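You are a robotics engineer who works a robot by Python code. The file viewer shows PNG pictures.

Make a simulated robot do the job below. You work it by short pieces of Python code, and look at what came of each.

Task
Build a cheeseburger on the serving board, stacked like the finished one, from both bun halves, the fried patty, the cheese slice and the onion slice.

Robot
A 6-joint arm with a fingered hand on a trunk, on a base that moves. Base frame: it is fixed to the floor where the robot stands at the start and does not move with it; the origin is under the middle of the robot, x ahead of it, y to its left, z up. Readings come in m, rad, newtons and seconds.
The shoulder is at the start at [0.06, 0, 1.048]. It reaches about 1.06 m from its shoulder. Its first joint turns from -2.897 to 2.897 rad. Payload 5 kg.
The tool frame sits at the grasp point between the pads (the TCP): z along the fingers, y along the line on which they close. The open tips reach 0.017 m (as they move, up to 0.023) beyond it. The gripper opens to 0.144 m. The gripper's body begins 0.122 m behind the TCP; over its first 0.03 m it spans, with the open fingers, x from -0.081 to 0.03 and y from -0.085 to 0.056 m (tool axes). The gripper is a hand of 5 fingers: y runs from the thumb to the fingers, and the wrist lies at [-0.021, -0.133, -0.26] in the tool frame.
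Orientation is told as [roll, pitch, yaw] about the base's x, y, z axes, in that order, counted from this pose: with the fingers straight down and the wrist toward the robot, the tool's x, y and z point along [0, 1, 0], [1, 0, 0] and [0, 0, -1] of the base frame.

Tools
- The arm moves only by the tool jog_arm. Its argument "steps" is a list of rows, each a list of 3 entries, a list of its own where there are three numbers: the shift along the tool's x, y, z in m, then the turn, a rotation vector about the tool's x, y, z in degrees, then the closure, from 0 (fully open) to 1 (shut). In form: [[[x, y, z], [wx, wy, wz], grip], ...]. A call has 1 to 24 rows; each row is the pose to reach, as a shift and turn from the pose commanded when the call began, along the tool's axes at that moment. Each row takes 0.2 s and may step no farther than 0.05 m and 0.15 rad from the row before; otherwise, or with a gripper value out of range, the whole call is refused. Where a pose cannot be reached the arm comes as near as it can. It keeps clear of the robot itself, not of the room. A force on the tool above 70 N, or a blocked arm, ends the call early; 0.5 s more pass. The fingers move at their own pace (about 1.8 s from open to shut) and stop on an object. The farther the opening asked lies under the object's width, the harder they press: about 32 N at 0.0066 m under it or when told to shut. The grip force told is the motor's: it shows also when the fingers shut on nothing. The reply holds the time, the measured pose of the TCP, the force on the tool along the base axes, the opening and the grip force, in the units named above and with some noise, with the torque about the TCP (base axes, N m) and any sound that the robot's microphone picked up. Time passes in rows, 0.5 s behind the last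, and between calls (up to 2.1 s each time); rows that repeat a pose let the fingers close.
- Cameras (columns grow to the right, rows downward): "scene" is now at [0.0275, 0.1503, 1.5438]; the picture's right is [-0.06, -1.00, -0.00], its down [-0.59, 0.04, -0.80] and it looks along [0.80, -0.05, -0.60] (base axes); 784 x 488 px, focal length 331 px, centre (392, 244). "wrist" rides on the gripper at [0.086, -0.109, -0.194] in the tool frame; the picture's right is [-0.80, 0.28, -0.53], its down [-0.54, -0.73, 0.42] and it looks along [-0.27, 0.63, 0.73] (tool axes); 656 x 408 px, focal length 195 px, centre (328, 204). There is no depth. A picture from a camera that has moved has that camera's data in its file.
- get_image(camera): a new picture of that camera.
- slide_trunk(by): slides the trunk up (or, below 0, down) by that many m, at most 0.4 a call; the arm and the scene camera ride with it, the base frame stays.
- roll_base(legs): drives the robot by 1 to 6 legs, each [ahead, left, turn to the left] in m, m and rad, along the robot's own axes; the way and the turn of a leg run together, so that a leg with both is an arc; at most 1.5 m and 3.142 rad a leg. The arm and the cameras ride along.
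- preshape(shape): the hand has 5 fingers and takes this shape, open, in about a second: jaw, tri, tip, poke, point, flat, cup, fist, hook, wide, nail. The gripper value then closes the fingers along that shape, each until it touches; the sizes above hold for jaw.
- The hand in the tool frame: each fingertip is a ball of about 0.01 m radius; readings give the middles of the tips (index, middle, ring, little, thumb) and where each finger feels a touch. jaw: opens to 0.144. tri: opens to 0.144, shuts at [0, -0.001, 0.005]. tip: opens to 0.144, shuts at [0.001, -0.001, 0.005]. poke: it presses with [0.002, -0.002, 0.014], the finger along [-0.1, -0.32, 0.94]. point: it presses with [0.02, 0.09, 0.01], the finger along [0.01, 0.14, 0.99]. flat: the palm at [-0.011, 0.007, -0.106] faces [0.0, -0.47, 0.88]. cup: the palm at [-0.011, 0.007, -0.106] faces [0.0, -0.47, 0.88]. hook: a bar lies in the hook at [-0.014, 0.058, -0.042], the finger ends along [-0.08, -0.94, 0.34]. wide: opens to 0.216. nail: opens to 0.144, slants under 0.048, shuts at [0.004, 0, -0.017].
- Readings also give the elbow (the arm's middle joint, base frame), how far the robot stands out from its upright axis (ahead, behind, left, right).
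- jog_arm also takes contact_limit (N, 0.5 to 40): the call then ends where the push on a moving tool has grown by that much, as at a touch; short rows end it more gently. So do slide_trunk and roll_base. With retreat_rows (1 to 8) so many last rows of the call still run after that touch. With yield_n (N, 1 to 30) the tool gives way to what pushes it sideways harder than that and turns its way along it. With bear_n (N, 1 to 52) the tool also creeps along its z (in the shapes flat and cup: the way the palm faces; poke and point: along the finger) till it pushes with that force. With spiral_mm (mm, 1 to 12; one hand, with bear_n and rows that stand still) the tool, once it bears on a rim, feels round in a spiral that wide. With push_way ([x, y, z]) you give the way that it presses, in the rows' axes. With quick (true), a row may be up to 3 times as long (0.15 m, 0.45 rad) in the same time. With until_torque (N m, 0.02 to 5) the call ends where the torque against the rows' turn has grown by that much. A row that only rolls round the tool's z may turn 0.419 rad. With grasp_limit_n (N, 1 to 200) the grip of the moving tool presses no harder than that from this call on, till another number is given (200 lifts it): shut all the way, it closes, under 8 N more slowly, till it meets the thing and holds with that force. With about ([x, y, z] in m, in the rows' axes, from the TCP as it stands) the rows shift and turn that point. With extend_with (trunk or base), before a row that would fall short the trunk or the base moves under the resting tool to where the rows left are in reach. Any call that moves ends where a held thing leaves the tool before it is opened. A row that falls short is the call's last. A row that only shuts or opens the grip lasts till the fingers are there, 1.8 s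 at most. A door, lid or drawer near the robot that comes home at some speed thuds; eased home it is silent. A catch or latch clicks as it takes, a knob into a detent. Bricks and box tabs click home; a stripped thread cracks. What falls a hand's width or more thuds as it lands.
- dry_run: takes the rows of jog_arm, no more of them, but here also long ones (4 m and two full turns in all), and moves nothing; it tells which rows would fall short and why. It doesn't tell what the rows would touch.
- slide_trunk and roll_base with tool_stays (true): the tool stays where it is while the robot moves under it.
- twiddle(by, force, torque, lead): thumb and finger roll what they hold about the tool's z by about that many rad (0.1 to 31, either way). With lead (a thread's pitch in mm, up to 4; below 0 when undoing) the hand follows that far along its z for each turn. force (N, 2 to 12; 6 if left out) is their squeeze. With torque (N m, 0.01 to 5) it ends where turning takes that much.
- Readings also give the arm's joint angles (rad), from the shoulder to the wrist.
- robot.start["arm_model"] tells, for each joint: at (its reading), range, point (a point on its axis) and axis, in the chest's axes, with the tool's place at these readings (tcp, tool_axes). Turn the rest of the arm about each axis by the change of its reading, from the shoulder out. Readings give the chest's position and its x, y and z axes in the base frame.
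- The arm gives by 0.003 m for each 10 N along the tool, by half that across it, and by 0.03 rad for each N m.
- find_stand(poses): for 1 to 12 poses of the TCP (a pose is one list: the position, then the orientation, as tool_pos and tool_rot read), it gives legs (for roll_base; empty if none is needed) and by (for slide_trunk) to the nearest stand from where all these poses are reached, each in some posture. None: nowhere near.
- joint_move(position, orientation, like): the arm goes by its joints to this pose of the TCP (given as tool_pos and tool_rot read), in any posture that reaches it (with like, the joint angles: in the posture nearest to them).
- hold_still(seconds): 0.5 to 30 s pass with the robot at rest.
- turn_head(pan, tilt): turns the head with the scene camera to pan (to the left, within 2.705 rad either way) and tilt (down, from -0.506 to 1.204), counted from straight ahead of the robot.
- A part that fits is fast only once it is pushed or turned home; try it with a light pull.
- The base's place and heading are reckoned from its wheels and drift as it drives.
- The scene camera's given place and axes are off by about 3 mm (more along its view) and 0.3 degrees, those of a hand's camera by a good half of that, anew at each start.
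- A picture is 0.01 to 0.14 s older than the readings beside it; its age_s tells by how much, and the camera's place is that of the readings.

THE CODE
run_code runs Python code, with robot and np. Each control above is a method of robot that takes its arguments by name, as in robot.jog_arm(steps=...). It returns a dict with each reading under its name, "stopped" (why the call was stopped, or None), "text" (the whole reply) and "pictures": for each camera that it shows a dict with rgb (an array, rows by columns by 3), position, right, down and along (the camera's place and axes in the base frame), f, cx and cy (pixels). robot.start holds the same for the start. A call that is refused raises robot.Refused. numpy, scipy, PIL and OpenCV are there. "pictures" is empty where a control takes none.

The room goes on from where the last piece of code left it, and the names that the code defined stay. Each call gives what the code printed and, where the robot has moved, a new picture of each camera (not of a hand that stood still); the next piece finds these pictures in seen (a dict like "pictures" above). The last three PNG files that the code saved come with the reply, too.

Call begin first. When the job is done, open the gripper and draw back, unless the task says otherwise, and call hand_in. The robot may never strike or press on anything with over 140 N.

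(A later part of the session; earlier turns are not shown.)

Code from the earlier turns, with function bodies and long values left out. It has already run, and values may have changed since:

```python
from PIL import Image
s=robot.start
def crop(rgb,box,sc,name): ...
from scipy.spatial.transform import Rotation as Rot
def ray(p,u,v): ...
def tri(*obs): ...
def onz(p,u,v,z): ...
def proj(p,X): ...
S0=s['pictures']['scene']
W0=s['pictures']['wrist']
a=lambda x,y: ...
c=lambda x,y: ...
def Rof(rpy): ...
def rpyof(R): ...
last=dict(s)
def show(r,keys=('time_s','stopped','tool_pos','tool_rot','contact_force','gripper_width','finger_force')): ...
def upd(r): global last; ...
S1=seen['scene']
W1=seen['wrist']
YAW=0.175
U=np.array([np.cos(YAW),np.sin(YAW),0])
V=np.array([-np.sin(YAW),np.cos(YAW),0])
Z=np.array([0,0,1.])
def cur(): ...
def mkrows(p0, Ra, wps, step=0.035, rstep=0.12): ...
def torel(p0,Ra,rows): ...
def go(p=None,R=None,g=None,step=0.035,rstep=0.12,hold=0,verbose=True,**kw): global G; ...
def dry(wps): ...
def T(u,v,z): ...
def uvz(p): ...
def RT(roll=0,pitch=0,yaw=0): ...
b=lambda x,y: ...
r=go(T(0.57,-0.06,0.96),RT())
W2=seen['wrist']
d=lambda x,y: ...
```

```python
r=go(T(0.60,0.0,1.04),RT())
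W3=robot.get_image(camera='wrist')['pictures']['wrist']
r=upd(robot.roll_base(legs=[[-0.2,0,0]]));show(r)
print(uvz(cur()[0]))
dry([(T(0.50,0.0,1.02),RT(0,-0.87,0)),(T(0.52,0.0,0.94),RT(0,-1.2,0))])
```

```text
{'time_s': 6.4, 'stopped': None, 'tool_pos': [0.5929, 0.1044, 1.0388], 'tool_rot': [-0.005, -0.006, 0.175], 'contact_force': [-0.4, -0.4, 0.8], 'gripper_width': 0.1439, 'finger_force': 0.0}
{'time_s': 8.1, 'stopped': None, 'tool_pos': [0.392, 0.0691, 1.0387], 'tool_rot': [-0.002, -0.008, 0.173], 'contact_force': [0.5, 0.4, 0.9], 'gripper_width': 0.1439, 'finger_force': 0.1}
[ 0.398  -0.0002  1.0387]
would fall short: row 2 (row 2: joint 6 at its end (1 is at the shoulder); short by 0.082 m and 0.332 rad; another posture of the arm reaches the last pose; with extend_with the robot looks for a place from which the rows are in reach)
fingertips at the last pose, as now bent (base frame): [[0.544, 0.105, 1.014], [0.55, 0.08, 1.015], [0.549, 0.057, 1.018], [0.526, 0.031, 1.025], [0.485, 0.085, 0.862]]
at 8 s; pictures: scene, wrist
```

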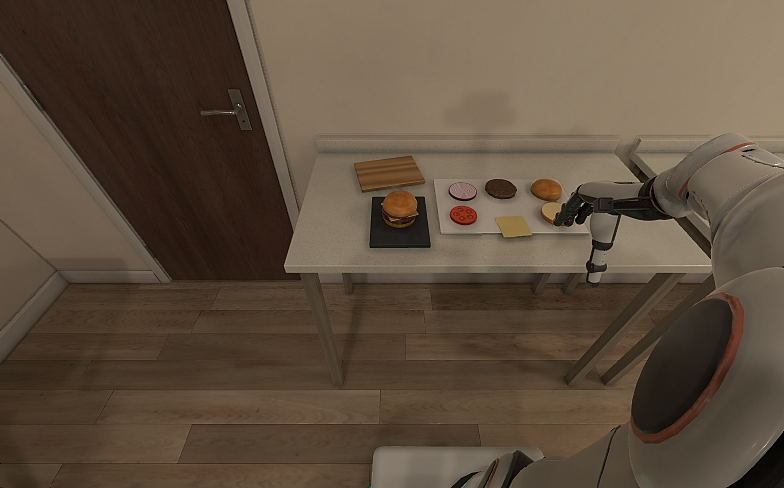

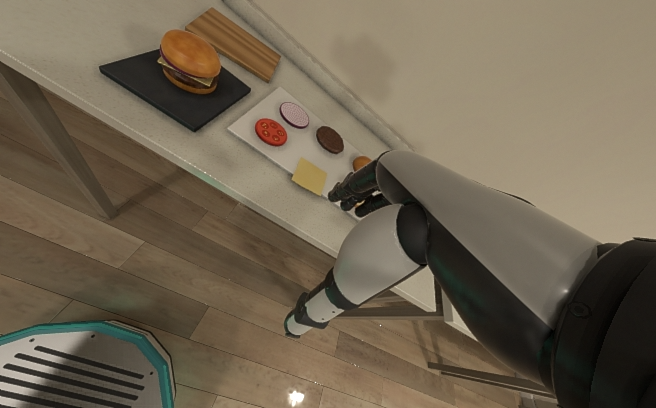

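```python
S4=seen['scene'];W4=seen['wrist']
from scipy.optimize import least_squares
AM=s['arm_model'];q0=np.array(AM['at']);PT=np.array(AM['point']);AX=np.array(AM['axis']);RG=np.array(AM['range'])
TA=np.array(AM['tool_axes']).T;TP=np.array(AM['tcp'])
IDX=[0,1,3,4,5,6]
def fk(q,pts=False):
    R=np.eye(3);t=np.zeros(3);P=[]
    for i in IDX:
        P.append(R@PT[i]+t)
        Ri=Rot.from_rotvec(AX[i]/np.linalg.norm(AX[i])*(q[i]-q0[i])).as_matrix()
        ti=PT[i]-Ri@PT[i]
        t=R@ti+t;R=R@Ri
    return (R@TP+t,R@TA,np.array(P)) if pts else (R@TP+t,R@TA)
def chest(r=None):
    r=r or last
    return np.array(r['chest position']),np.array(r['chest axes']).T
def ik(p,R,qi,ch=None):
    cp,cR=ch or chest()
    pl=cR.T@(np.array(p)-cp);Rl=cR.T@R
    def f(x):
        q=np.zeros(7);q[IDX]=x;pp,RR=fk(q)
        return np.r_[pp-pl,0.3*Rot.from_matrix(RR@Rl.T).as_rotvec()]
    x0=np.clip(np.array(qi)[IDX],RG[IDX,0]+1e-3,RG[IDX,1]-1e-3)
    o=least_squares(f,x0,bounds=(RG[IDX,0],RG[IDX,1]))
    q=np.zeros(7);q[IDX]=o.x
    return q,np.linalg.norm(o.fun)
cp,cR=chest();pp,RR=fk(np.array(last['joint angles']));print(cp+cR@pp,last['tool_pos'],last['joint angles'])
q=last['joint angles']
for pit in (0,-0.3,-0.6,-0.87,-1.0,-1.2):
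    q,e=ik(T(0.56,0.0,0.92),RT(0,pit,0),q);print(pit,q,round(e,4))
for yw in (-0.6,-0.3,0.3,0.6):
  q=last['joint angles']
  for pit in (0,-0.3,-0.6,-0.87,-1.0,-1.2):
    q,e=ik(T(0.56,0.0,0.92),RT(0,pit,yw),q);print(yw,pit,q,round(e,4))
```

```text
[0.3915 0.0686 1.0388] [0.392, 0.0691, 1.0387] [0.674, -0.134, 0.0, 2.059, 0.34, 0.887, -1.234]
0 [ 0.4807  0.3582  0.      1.7743  0.4693  0.5793 -1.0977] 0.0
-0.3 [ 0.5508  0.2856  0.      2.0238  1.5213  0.5076 -2.1308] 0.0
-0.6 [ 0.6158  0.3307  0.      2.1884  2.0135  0.9092 -2.8836] 0.0
-0.87 [ 0.6822  0.42    0.      2.1781  1.9374  1.2238 -3.002 ] 0.0396
-1.0 [ 0.7071  0.4609  0.      2.148   1.8881  1.3308 -3.002 ] 0.0667
-1.2 [ 0.7336  0.5302  0.      2.0915  1.8332  1.4834 -3.002 ] 0.1089
-0.6 0 [ 0.3317  0.3062  0.      1.8479 -0.5483  0.4536  0.5072] 0.0
-0.6 -0.3 [ 0.2887  0.223   0.      2.1108 -2.0683  0.3199  2.1095] 0.0
-0.6 -0.6 [ 0.2471  0.2646  0.      2.2896 -2.8284  0.8267  2.6265] 0.0
-0.6 -0.87 [ 0.1314  0.3816  0.      2.3117 -2.8623  1.2808  2.508 ] 0.034
-0.6 -1.0 [ 0.0745  0.4531  0.      2.2918 -2.8623  1.4772  2.4525] 0.0538
-0.6 -1.2 [-0.0024  0.5724  0.      2.2322 -2.8623  1.7501  2.3801] 0.0858
-0.3 0 [ 0.4108  0.314   0.      1.8369  0.0877  0.4084 -0.3693] 0.0
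-0.3 -0.3 [ 0.4282  0.2245  0.      2.1088 -0.6068 -0.1948  0.6238] 0.0
-0.3 -0.6 [ 0.4452  0.261   0.      2.295  -0.0177 -0.7783  0.3303] 0.0
-0.3 -0.87 [ 0.4562  0.417   0.      2.3627  0.2194 -1.3693  0.4474] 0.0
-0.3 -1.0 [ 0.4589  0.5249  0.      2.3555  0.3424 -1.6626  0.5429] 0.0
-0.3 -1.2 [ 0.4587  0.7094  0.      2.2947  0.5745 -2.1168  0.7487] 0.0
0.3 0 [ 0.5318  0.4325  0.      1.6654  0.5228  0.8356 -1.5393] 0.0
0.3 -0.3 [ 0.634   0.3923  0.      1.8679  1.1316  0.8496 -2.1729] 0.0
0.3 -0.6 [ 0.7216  0.4531  0.      1.9917  1.4753  1.1402 -2.7292] 0.0
0.3 -0.87 [ 0.7721  0.5723  0.      1.9953  1.5183  1.4657 -3.002 ] 0.0161
0.3 -1.0 [ 0.786   0.6243  0.      1.9468  1.4896  1.5669 -3.002 ] 0.0424
0.3 -1.2 [ 0.7975  0.7127  0.      1.8622  1.4614  1.7169 -3.002 ] 0.0826
0.6 0 [ 0.5602  0.5294  0.      1.5177  0.4426  1.114  -1.8626] 0.0
0.6 -0.3 [ 0.6744  0.5293  0.      1.6556  0.8323  1.1854 -2.2923] 0.0
0.6 -0.6 [ 0.765   0.6089  0.      1.7285  1.0636  1.4208 -2.6908] 0.0
0.6 -0.87 [ 0.8144  0.738   0.      1.7348  1.1364  1.7174 -3.0003] 0.0
0.6 -1.0 [ 0.8189  0.7999  0.      1.6747  1.1299  1.8161 -3.002 ] 0.0241
0.6 -1.2 [ 0.8182  0.9055  0.      1.5689  1.1319  1.965  -3.002 ] 0.0606
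at 8 s; pictures: none, as the robot has not moved
```

```python
r=go(T(0.45,0.0,1.12),RT())
q,e=ik(T(0.52,0.0,1.10),RT(0,-0.9,0),[0.6,0.3,0,2.1,-1.0,-1.0,0.3]);print(q,e)
r=upd(robot.joint_move(position=T(0.52,0.0,1.10).tolist(),orientation=[0,-0.9,YAW],like=q.tolist()));show(r);print(r['joint angles'])
for pit,zz in((-0.9,0.96),(-1.2,0.95)):
    print(ik(T(0.52,0.0,zz),RT(0,pit,0),q))
```

```text
{'time_s': 9.2, 'stopped': None, 'tool_pos': [0.4416, 0.0765, 1.1202], 'tool_rot': [-0.005, 0.0, 0.173], 'contact_force': [0.2, 0.2, 0.6], 'gripper_width': 0.1439, 'finger_force': 0.0}
[ 0.7241 -0.0069  0.      2.3092 -0.635  -1.1232  0.9498] 4.137394656282787e-13
{'time_s': 13.4, 'stopped': None, 'tool_pos': [0.5124, 0.0892, 1.1], 'tool_rot': [-0.001, -0.899, 0.171], 'contact_force': [-1.0, 0.7, -0.1], 'gripper_width': 0.1439, 'finger_force': 0.1}
[0.723, -0.012, 0.0, 2.314, -0.63, -1.117, 0.942]
(array([ 0.7238,  0.3371,  0.    ,  2.3524, -0.3704, -1.4371,  0.7257]), np.float64(1.978888899374903e-12))
(array([ 0.7312,  0.6254,  0.    ,  2.2992,  0.0005, -2.0732,  0.8467]), np.float64(1.4899671766810742e-14))
at 13 s; pictures: scene, wrist
```

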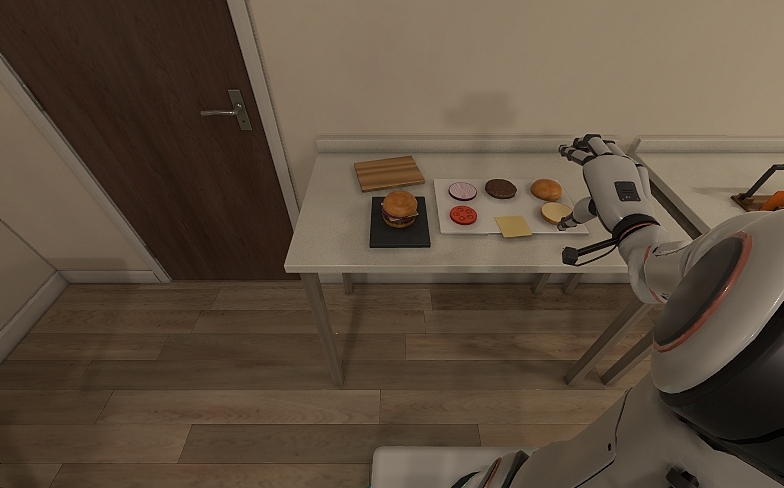

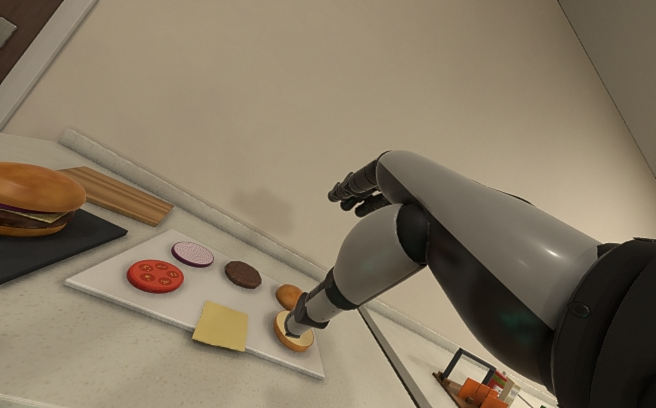

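```python
W5=seen['wrist'];S5=seen['scene']
r=upd(robot.preshape(shape='tip'));print(r['fingertips'])
r=go(T(0.55,0.0,1.03),RT(0,-1.2,0),g=0.8)
r=go(T(0.57,0.0,0.95),RT(0,-1.2,0),contact_limit=8)
print(r['text'])
```

```text
[[0.0017, 0.0804, 0.0041], [-0.0122, -0.0054, -0.0652], [-0.0356, -0.0106, -0.0718], [-0.0516, -0.0118, -0.0798], [0.0005, -0.0831, 0.0033]]
{'time_s': 16.5, 'stopped': None, 'tool_pos': [0.5433, 0.0981, 1.0265], 'tool_rot': [-0.006, -1.202, 0.188], 'contact_force': [0.2, -0.8, 0.0], 'gripper_width': 0.0359, 'finger_force': 0.0}
{'time_s': 20.3, 'stopped': None, 'tool_pos': [0.5602, 0.0992, 0.952], 'tool_rot': [-0.006, -1.201, 0.181], 'contact_force': [-1.2, 0.1, 0.5], 'gripper_width': 0.0306, 'finger_force': 0.1}
time_s: 20.3
tool_pos: [0.5602, 0.0992, 0.952]
tool_rot: [-0.006, -1.201, 0.181]
contact_force: [-1.2, 0.1, 0.5]
torque: [-0.02, 0.01, 0.03]
gripper_width: 0.0306
finger_force: 0.1
shape: tip
fingertips: [[0.0011, 0.024, 0.0057], [-0.0124, -0.0041, -0.0655], [-0.0361, -0.0097, -0.0779], [-0.052, -0.0116, -0.087], [0.0, -0.026, 0.0036]]
joint angles: [0.653, 0.656, 0.0, 2.197, 0.026, -1.977, 0.82]
elbow: [0.1412, 0.1, 1.3075]
joints allow a turn about the tool's z of: [2.269, -3.316]
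trunk travel left (down, up): [-0.457, 0.133]
robot x, y, heading: [-0.1381, 0.2005, 0.178]
stands out: [0.699, 0.319, 0.319, 0.319]
chest position: [-0.1394, 0.2003, 1.0482]
chest axes: [[0.9844, 0.1761, -0.0009], [-0.1761, 0.9844, 0.0005], [0.001, -0.0003, 1.0]]
head pan, tilt: [0.0, 0.801]
at 20 s; pictures: scene, wrist
```

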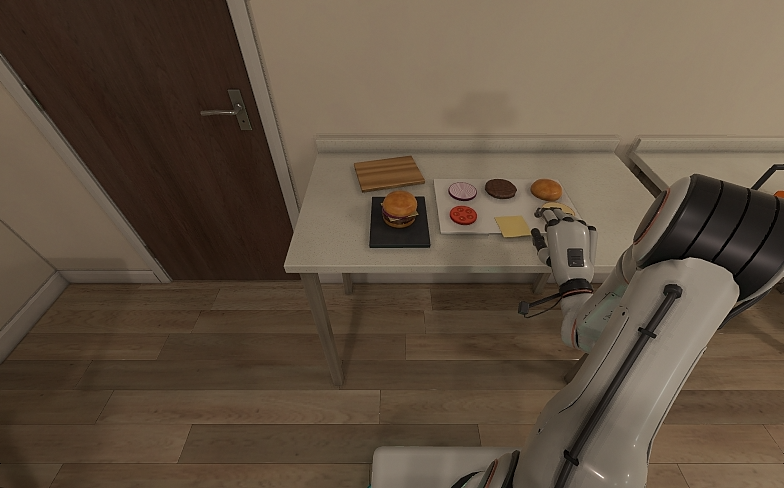

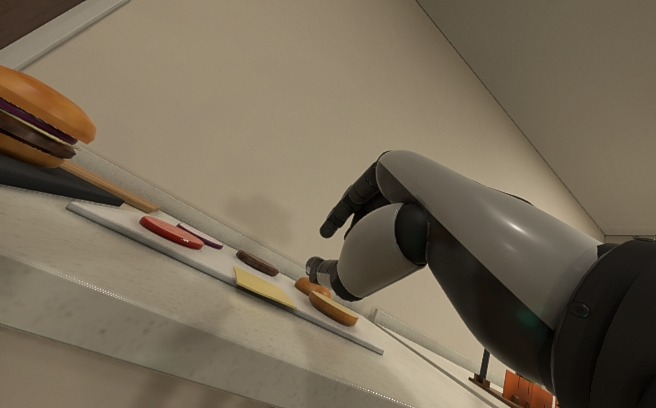

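```python
import cv2
W6=seen['wrist'];S6=seen['scene']
def virt(p,target,f=1200,w=1200,h=700,up=None):
    o=np.array(p['position']);al=np.array(target)-o;al/=np.linalg.norm(al)
    upv=Z if up is None else up
    ri=np.cross(al,upv);ri/=np.linalg.norm(ri);dn=np.cross(al,ri)
    xs,ys=np.meshgrid(np.arange(w)-w/2,np.arange(h)-h/2)
    D=al[None,None]+xs[...,None]/f*ri+ys[...,None]/f*dn
    zz=D@p['along'];mx=p['cx']+p['f']*(D@p['right'])/zz-0.5;my=p['cy']+p['f']*(D@p['down'])/zz-0.5
    img=cv2.remap(p['rgb'],mx.astype('f4'),my.astype('f4'),cv2.INTER_CUBIC)
    return dict(rgb=img,position=o,right=ri,down=dn,along=al,f=f,cx=w/2,cy=h/2)
def save(img,name,gain=1.0): Image.fromarray(np.clip(img*gain,0,255).astype('u1')).save(name)
v1=virt(W6,T(0.62,0.05,0.865),f=1200,w=1500,h=600);save(v1['rgb'],'a.png',1.4)
v2=virt(W6,T(0.66,0.33,0.9),f=1800,w=1100,h=700);save(v2['rgb'],'b.png',1.5)
print(uvz(W6['position']))
```

```text
[0.3452 0.0853 0.9198]
at 20 s; pictures: a.png, b.png
```

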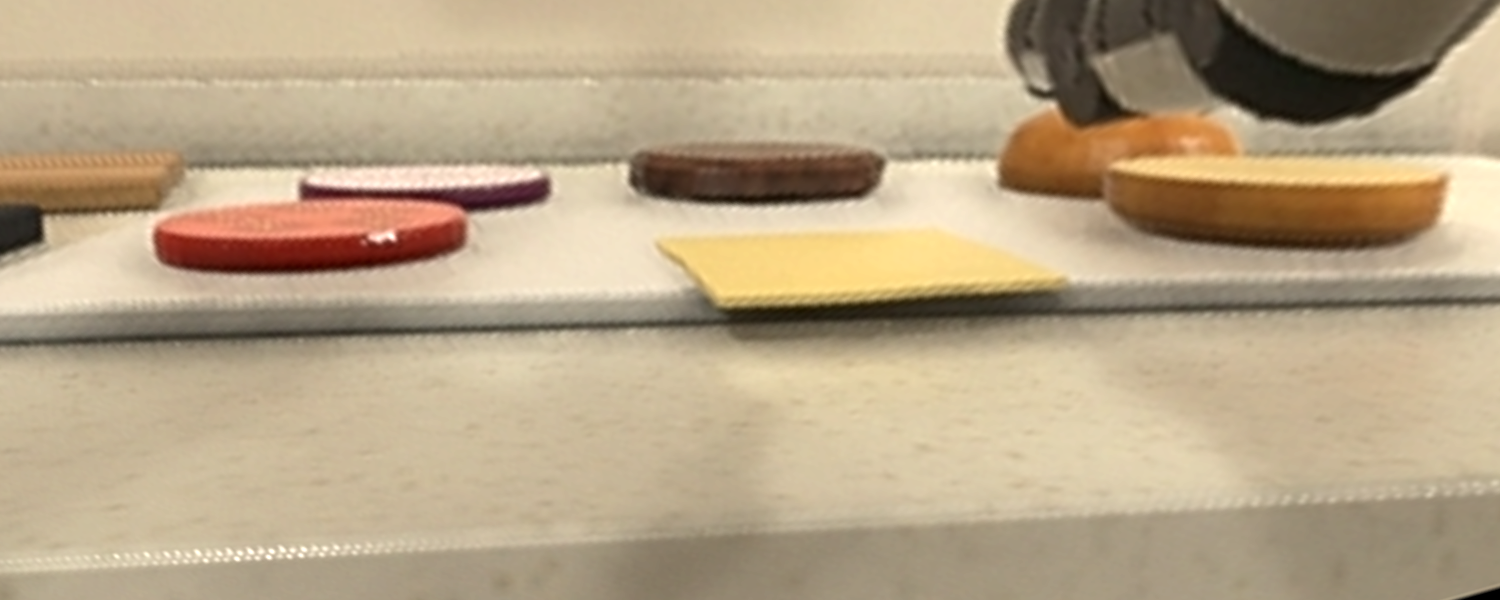

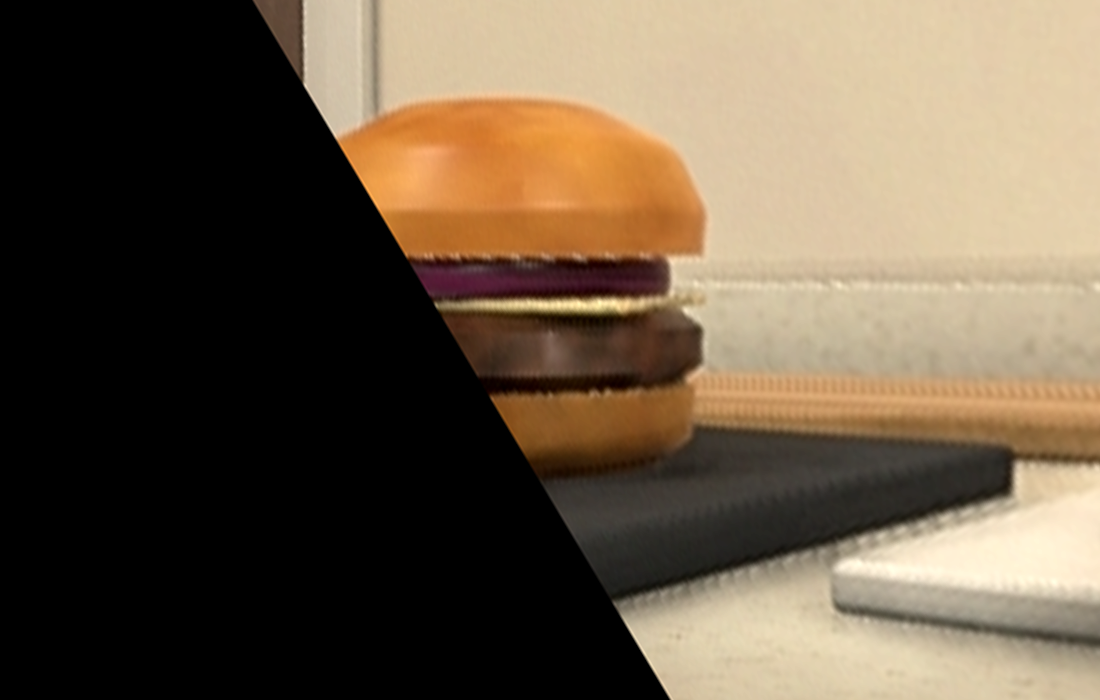

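```python
r=go(T(0.50,0.0,1.10),RT(0,-0.9,0))
ims=[]
for sh in ('nail','tip'):
    r=upd(robot.preshape(shape=sh));G=0
    for g in (0.3,0.55,0.67,0.8,0.9,1.0):
        r=go(g=g,hold=2,verbose=False,grasp_limit_n=10)
        print(sh,g,r['gripper_width'],r['finger_force'],r['fingertips'][0],r['fingertips'][4],r['fingertips'][1])
        if g in(0.55,0.8,1.0):
            p=robot.get_image(camera='wrist')['pictures']['wrist']
            ims.append(np.array(Image.fromarray(p['rgb']).crop((285,170,405,320)).resize((480,600),Image.LANCZOS)))
save(np.vstack([np.hstack(ims[:3]),np.hstack(ims[3:])]),'a.png',1.6)
```

```text
{'time_s': 22.5, 'stopped': None, 'tool_pos': [0.4938, 0.0877, 1.1006], 'tool_rot': [0.002, -0.896, 0.168], 'contact_force': [-0.4, -0.4, 0.0], 'gripper_width': 0.0306, 'finger_force': 0.0}
nail 0.3 0.103 0.0 [0.0002, 0.0602, 0.0056] [0.0002, -0.0625, 0.0052] [-0.0126, -0.005, -0.0673]
nail 0.55 0.0675 9.8 [0.0009, 0.0307, -0.003] [0.0002, -0.0331, 0.0027] [-0.0121, -0.0056, -0.074]
nail 0.67 0.0449 0.1 [0.0019, 0.0344, -0.0158] [0.0024, -0.0347, -0.0182] [-0.0118, -0.0051, -0.0671]
nail 0.8 0.0288 0.1 [0.0034, 0.0251, -0.0145] [0.0026, -0.0263, -0.0177] [-0.0114, -0.0058, -0.0669]
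nail 0.9 0.0146 0.1 [0.0045, 0.0167, -0.016] [0.0029, -0.0178, -0.0179] [-0.0114, -0.0058, -0.0669]
nail 1.0 0.0002 10.0 [0.0057, 0.0063, -0.0163] [0.0032, -0.0102, -0.0184] [-0.0121, -0.0049, -0.077]
tip 0.3 0.1028 0.0 [0.0002, 0.0604, 0.0053] [-0.0005, -0.0626, 0.0037] [-0.0121, -0.0049, -0.0673]
tip 0.55 0.0633 0.1 [-0.0006, 0.0424, 0.0065] [-0.0005, -0.0442, 0.0045] [-0.0121, -0.0049, -0.0673]
tip 0.67 0.0455 0.1 [0.0004, 0.0339, 0.0056] [-0.0004, -0.035, 0.0038] [-0.0121, -0.0069, -0.0668]
tip 0.8 0.0275 0.1 [0.0017, 0.0244, 0.0058] [-0.0001, -0.0264, 0.004] [-0.0121, -0.0069, -0.0668]
tip 0.9 0.0117 0.0 [0.0011, 0.0169, 0.0059] [-0.0007, -0.0183, 0.0034] [-0.0123, -0.0059, -0.0684]
tip 1.0 0.0 9.9 [0.002, 0.0058, 0.0064] [-0.0001, -0.0102, 0.0042] [-0.0129, -0.0057, -0.0749]
at 44 s; pictures: scene, wrist, a.png
```

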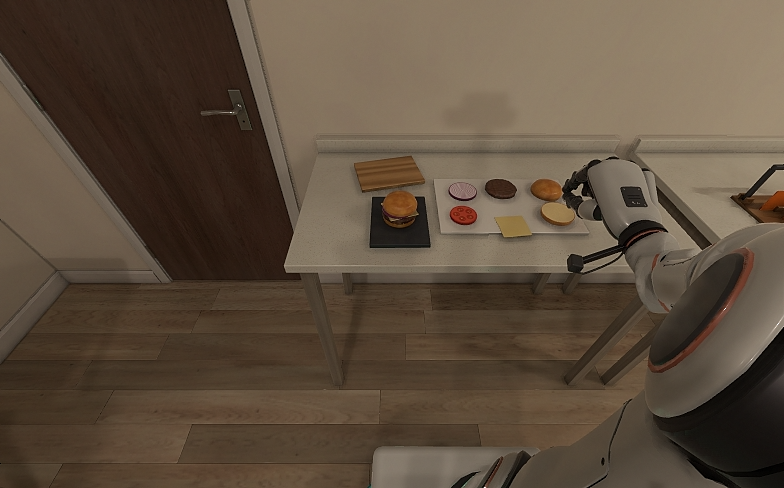

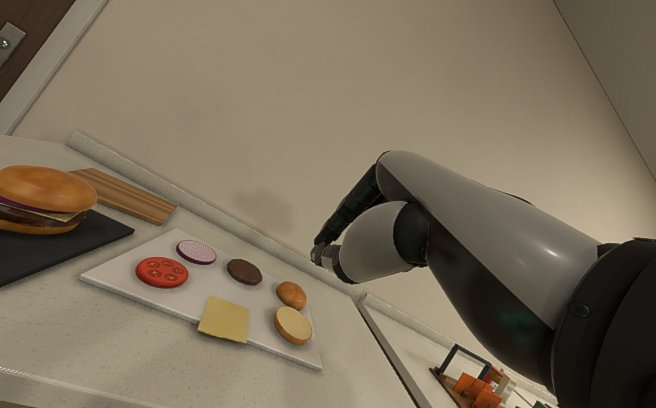

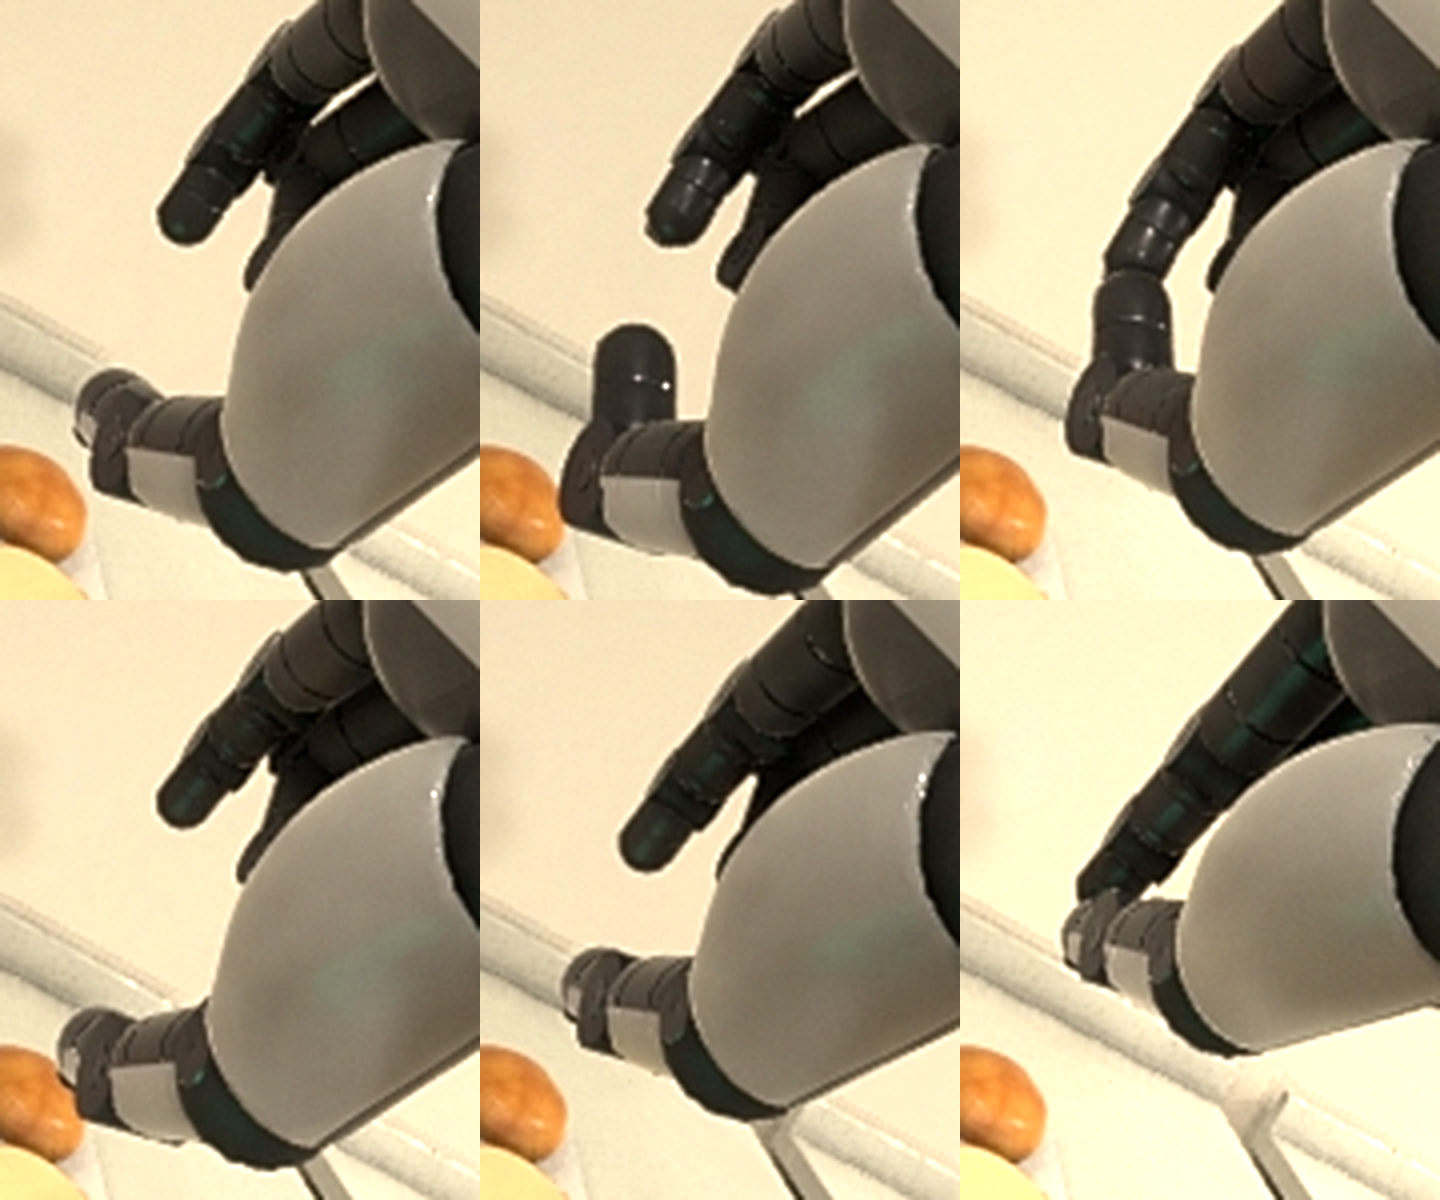

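```python
W7=seen['wrist'];S7=seen['scene']
cp,cR=chest();chB=(cp+U*0.21,cR)
poses={'bot':(0.69,-0.115,-0.8),'top':(0.815,-0.115,-0.8),'patty':(0.815,0.025,0),'patty2':(0.815,0.025,-0.4),'onion':(0.80,0.148,-0.7),'onion2':(0.8,0.148,0.7),'board':(0.92,0.39,0),'board2':(0.92,0.39,0.5),'cheese':(0.63,0.025,0)}
for n,(u,v,yw) in poses.items():
    for zz in (0.875,1.02):
        qa,ea=ik(T(u,v,zz),RT(0,0,yw),[0.5,0.35,0,1.7,0.3,0.6,-0.8],chB)
        qb,eb=ik(T(u,v,zz),RT(0,0,yw),[0.5,0.35,0,1.7,-2.6,-0.6,2.0],chB)
        print(n,zz,qa.round(2),round(ea,3),qb.round(2),round(eb,3))
```

```text
bot 0.875 [ 0.56  0.32  0.    1.95 -0.65  0.32  0.67] 0.0 [ 0.56  0.32  0.    1.95 -0.65  0.32  0.67] 0.0
bot 1.02 [ 0.56  0.15  0.    1.79 -0.44  0.68  0.25] 0.0 [ 0.7   0.11  0.    1.92 -2.7  -0.47  3.  ] 0.067
top 0.875 [ 0.45  0.59  0.    1.54 -0.64  0.52  0.63] 0.0 [ 0.45  0.59  0.    1.54 -0.64  0.52  0.63] 0.0
top 1.02 [ 0.45  0.46  0.    1.37 -0.54  0.84  0.32] 0.0 [ 0.61  0.35  0.    1.64 -2.65 -0.44  3.  ] 0.097
patty 0.875 [ 0.4   0.49  0.    1.69  0.5   0.48 -1.03] 0.0 [ 0.4   0.49  0.    1.69 -2.4  -0.48  2.36] 0.0
patty 1.02 [ 0.4   0.35  0.    1.53  0.17  0.8  -0.83] 0.0 [ 0.4   0.35  0.    1.54 -2.55 -0.8   2.73] 0.0
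patty2 0.875 [ 0.31  0.45  0.    1.76 -0.28  0.34  0.17] 0.0 [ 0.36  0.45  0.    1.79 -2.84 -0.27  3.  ] 0.026
patty2 1.02 [ 0.31  0.3   0.    1.6  -0.28  0.7  -0.03] 0.0 [ 0.4   0.27  0.    1.7  -2.72 -0.57  3.  ] 0.048
onion 0.875 [ 0.01  0.39  0.    1.85 -1.01  0.62  1.2 ] 0.0 [ 0.01  0.39  0.    1.85 -1.01  0.62  1.2 ] 0.0
onion 1.02 [ 0.01  0.23  0.    1.69 -0.82  0.91  0.77] 0.0 [ 0.01  0.23  0.    1.69 -0.82  0.91  0.77] 0.0
onion2 0.875 [ 0.31  0.53  0.    1.64  0.58  0.9  -1.8 ] 0.0 [ 0.31  0.53  0.    1.64 -2.09 -0.9   1.82] 0.0
onion2 1.02 [ 0.31  0.38  0.    1.48  0.33  1.18 -1.62] 0.0 [ 0.31  0.38  0.    1.48 -2.17 -1.18  2.17] 0.0
board 0.875 [-0.23  0.7   0.    1.37 -0.45  0.54  0.33] 0.0 [-0.13  0.65  0.    1.51 -2.75 -0.31  3.  ] 0.059
board 1.02 [-0.23  0.58  0.    1.19 -0.43  0.87  0.11] 0.0 [-0.1   0.47  0.    1.45 -2.67 -0.54  3.  ] 0.083
board2 0.875 [-0.13  0.74  0.    1.29  0.28  0.62 -0.84] 0.0 [-0.13  0.74  0.    1.29 -2.54 -0.62  2.62] 0.0
board2 1.02 [-0.13  0.63  0.    1.1   0.05  0.95 -0.76] 0.0 [-0.13  0.63  0.    1.1  -2.59 -0.95  2.88] 0.0
cheese 0.875 [ 0.59  0.11  0.    2.24  0.88  0.47 -1.56] 0.0 [ 0.59  0.11  0.    2.24 -2.02 -0.47  1.82] 0.0
cheese 1.02 [ 0.59 -0.1   0.    2.07  0.34  0.8  -1.14] 0.0 [ 0.59 -0.1   0.    2.07 -2.38 -0.8   2.42] 0.0
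at 44 s; pictures: none, as the robot has not moved
```

```python
r=upd(robot.preshape(shape='tri'));G=0;print(r['fingertips'])
r=go(T(0.50,0.0,1.13),RT(0,-0.9,0))
q,e=ik(T(0.48,0.0,1.12),RT(),[0.5,0.0,0,1.9,0.3,1.0,-1.1]);print(q,e)
r=upd(robot.joint_move(position=T(0.48,0.0,1.12).tolist(),orientation=[0,0,YAW],like=q.tolist()));show(r);print(r['joint angles'])
r=upd(robot.roll_base(legs=[[0.21,0,0]]));show(r);print(r['robot x, y, heading'],uvz(cur()[0]))
def snap(cam='wrist'):
    p=robot.get_image(camera=cam);pic=p['pictures'][cam];pic['tool']=(np.array(p.get('tool_pos',last['tool_pos'])),Rof(p.get('tool_rot',last['tool_rot'])));return pic
views=[]
for (u,v,zz,yw) in [(0.70,-0.10,1.02,-0.6),(0.80,-0.05,0.98,0),(0.85,0.15,1.02,0.5),(0.92,0.33,1.02,0.0)]:
    r=go(T(u,v,zz),RT(0,0,yw),hold=2);views.append(snap())
save(np.vstack([np.hstack([views[0]['rgb'],views[1]['rgb']]),np.hstack([views[2]['rgb'],views[3]['rgb']])]),'a.png',1.3)
```

```text
[[0.0112, 0.0783, 0.0061], [-0.0125, 0.0687, 0.0057], [-0.0361, -0.0105, -0.0806], [-0.0524, -0.0125, -0.0895], [0.0011, -0.074, 0.0049]]
{'time_s': 45.4, 'stopped': None, 'tool_pos': [0.4904, 0.0865, 1.1299], 'tool_rot': [0.003, -0.9, 0.175], 'contact_force': [-0.4, 0.2, 0.6], 'gripper_width': 0.1393, 'finger_force': 0.1}
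[ 0.5601  0.025   0.      1.6911  0.1358  1.0536 -1.0151] 2.0503639892291576e-09
{'time_s': 50.0, 'stopped': None, 'tool_pos': [0.4732, 0.0843, 1.1206], 'tool_rot': [-0.003, 0.0, 0.177], 'contact_force': [0.1, 0.7, -1.1], 'gripper_width': 0.1393, 'finger_force': 0.0}
[0.559, 0.021, 0.0, 1.695, 0.134, 1.052, -1.014]
{'time_s': 51.8, 'stopped': None, 'tool_pos': [0.6818, 0.1176, 1.1212], 'tool_rot': [-0.004, 0.001, 0.17], 'contact_force': [-0.5, -0.2, 0.7], 'gripper_width': 0.1393, 'finger_force': 0.2}
[0.0712, 0.2357, 0.174] [ 0.6919 -0.0029  1.1212]
{'time_s': 53.4, 'stopped': None, 'tool_pos': [0.7091, 0.0269, 1.018], 'tool_rot': [0.002, -0.002, -0.424], 'contact_force': [-0.4, -0.6, 0.7], 'gripper_width': 0.1393, 'finger_force': 0.1}
{'time_s': 55.8, 'stopped': None, 'tool_pos': [0.7952, 0.0872, 0.9782], 'tool_rot': [0.0, 0.002, 0.176], 'contact_force': [0.4, -0.7, 0.0], 'gripper_width': 0.1393, 'finger_force': 0.0}
{'time_s': 57.8, 'stopped': None, 'tool_pos': [0.8146, 0.2942, 1.024], 'tool_rot': [-0.005, 0.004, 0.673], 'contact_force': [0.1, -0.3, 0.1], 'gripper_width': 0.1393, 'finger_force': 0.1}
{'time_s': 60.2, 'stopped': None, 'tool_pos': [0.8472, 0.4859, 1.0209], 'tool_rot': [0.009, -0.004, 0.172], 'contact_force': [0.4, -0.7, -0.6], 'gripper_width': 0.1393, 'finger_force': 0.1}
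at 60 s; pictures: scene, wrist, a.png
```

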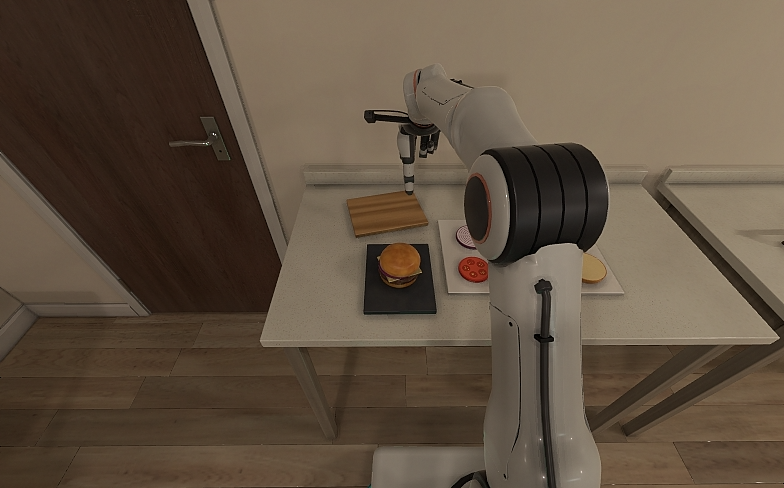

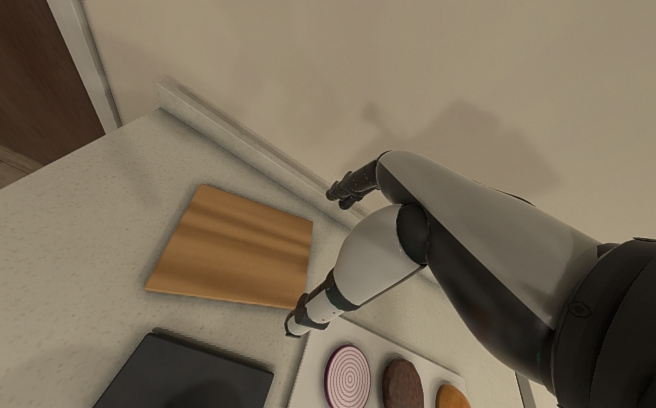

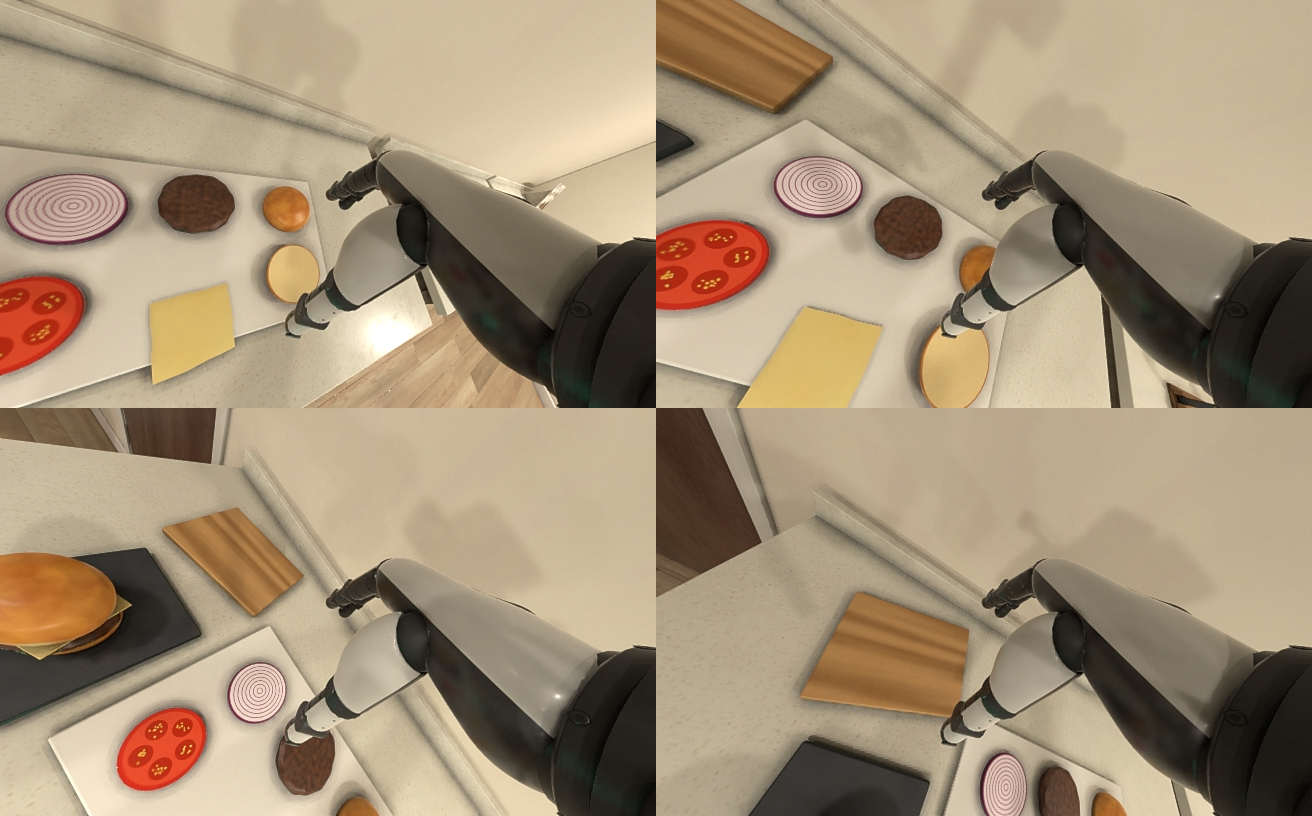

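```python
S8=seen['scene']
def topdown(p,u0,u1,v0,v1,z,res=0.0005,grid=0.02):
    us=np.arange(u1,u0,-res);vs=np.arange(v1,v0,-res)
    VV,UU=np.meshgrid(vs,us)
    X=UU[...,None]*U+VV[...,None]*V+z*Z-p['position']
    zz=X@p['along'];mx=p['cx']+p['f']*(X@p['right'])/zz-0.5;my=p['cy']+p['f']*(X@p['down'])/zz-0.5
    mx[zz<=0]=-10
    img=cv2.remap(p['rgb'],mx.astype('f4'),my.astype('f4'),cv2.INTER_CUBIC)
    img=np.clip(img*1.3,0,255).astype('u1')
    if grid:
        ov=img.copy()
        for u in np.arange(np.ceil(u0/grid)*grid,u1,grid):
            y=int(round((u1-u)/res));cv2.line(ov,(0,y),(img.shape[1],y),(0,0,255),1);cv2.putText(img,'%.2f'%u,(2,y-2),0,0.4,(0,0,160),1)
        for v in np.arange(np.ceil(v0/grid)*grid,v1,grid):
            x=int(round((v1-v)/res));cv2.line(ov,(x,0),(x,img.shape[0]),(0,0,255),1);cv2.putText(img,'%.2f'%v,(x+2,12),0,0.4,(0,0,160),1)
        img=(0.75*img+0.25*ov).astype('u1')
    return img
for n,obs in {'onion c':[(0,74,206),(1,822-656,184),(2,259,691-408),(3,1005-656,787-408)],
 'tray BL':[(1,806-656,120),(2,269,627-408)],
 'cheese BL':[(0,149,303),(1,807-656,307)],'cheese BR':[(0,228,282),(1,882-656,326)],
 'board BR':[(1,832-656,58),(2,302,575-408),(3,969-656,630-408)],'board BL':[(2,238,507-408),(3,860-656,592-408)],'board FL':[(2,163,529-408),(3,801-656,697-408)],'board FR':[(1,778-656,107),(2,254,614-408)]}.items():
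    x,e=tri(*[(views[i],x,y) for i,x,y in obs]);print(n,uvz(x),e)
save(np.vstack([topdown(views[i],0.56,0.92,-0.22,0.27,0.868,0.0007,0.05) for i in (0,1)]),'a.png')
save(np.vstack([topdown(p,0.56,0.92,-0.22,0.27,0.868,0.0007,0.05) for p in (views[2],S1)]),'b.png')
```

```text
onion c [0.8095 0.1499 0.8767] [0.0011, 0.0016, 0.0011, 0.0008]
tray BL [0.8857 0.2348 0.8724] [0.0002, 0.0002]
cheese BL [0.6854 0.07   0.8713] [0.0008, 0.0008]
cheese BR [ 0.6939 -0.0133  0.8723] [0.0022, 0.0022]
board BR [1.0341 0.3109 0.8711] [0.001, 0.0019, 0.0013]
board BL [0.9785 0.5146 0.8803] [0.0004, 0.0004]
board FL [0.819  0.4775 0.872 ] [0.0006, 0.0006]
board FR [0.8788 0.2705 0.8688] [0.0026, 0.0026]
at 60 s; pictures: a.png, b.png
```

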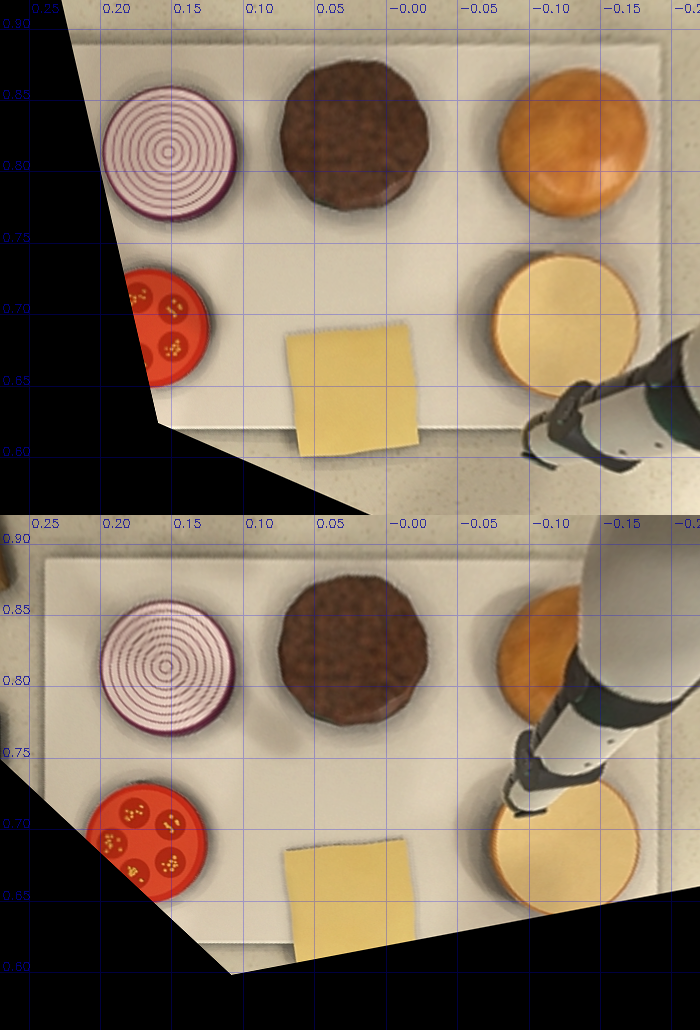

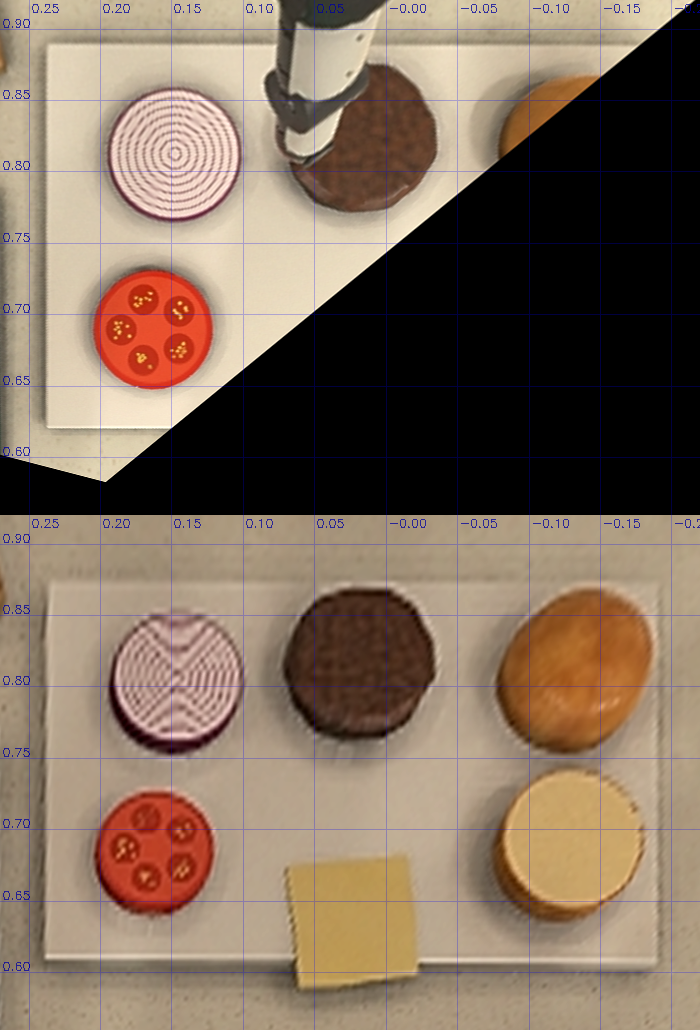

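```python
row1=np.hstack([topdown(views[i],0.62,0.76,-0.19,-0.05,0.888,0.0003,0.02) for i in (0,1)]+[topdown(views[0],0.745,0.885,-0.195,-0.055,0.876,0.0003,0.02)[:467,:467]])
row2=np.hstack([topdown(views[i],0.75,0.89,-0.045,0.095,0.879,0.0003,0.02)[:467,:467] for i in (0,1,2)])
save(np.vstack([row1[:,:row2.shape[1]],row2[:,:row1.shape[1]]]),'a.png')
save(np.hstack([topdown(views[i],0.78,1.08,0.24,0.55,0.873,0.0005,0.05) for i in (2,3)]),'b.png')
for i in range(3):print(uvz(views[i]['position']))
```

```text
[0.6599 0.0334 1.2116]
[0.6888 0.0333 1.1734]
[0.7155 0.1725 1.2186]
at 60 s; pictures: a.png, b.png
```

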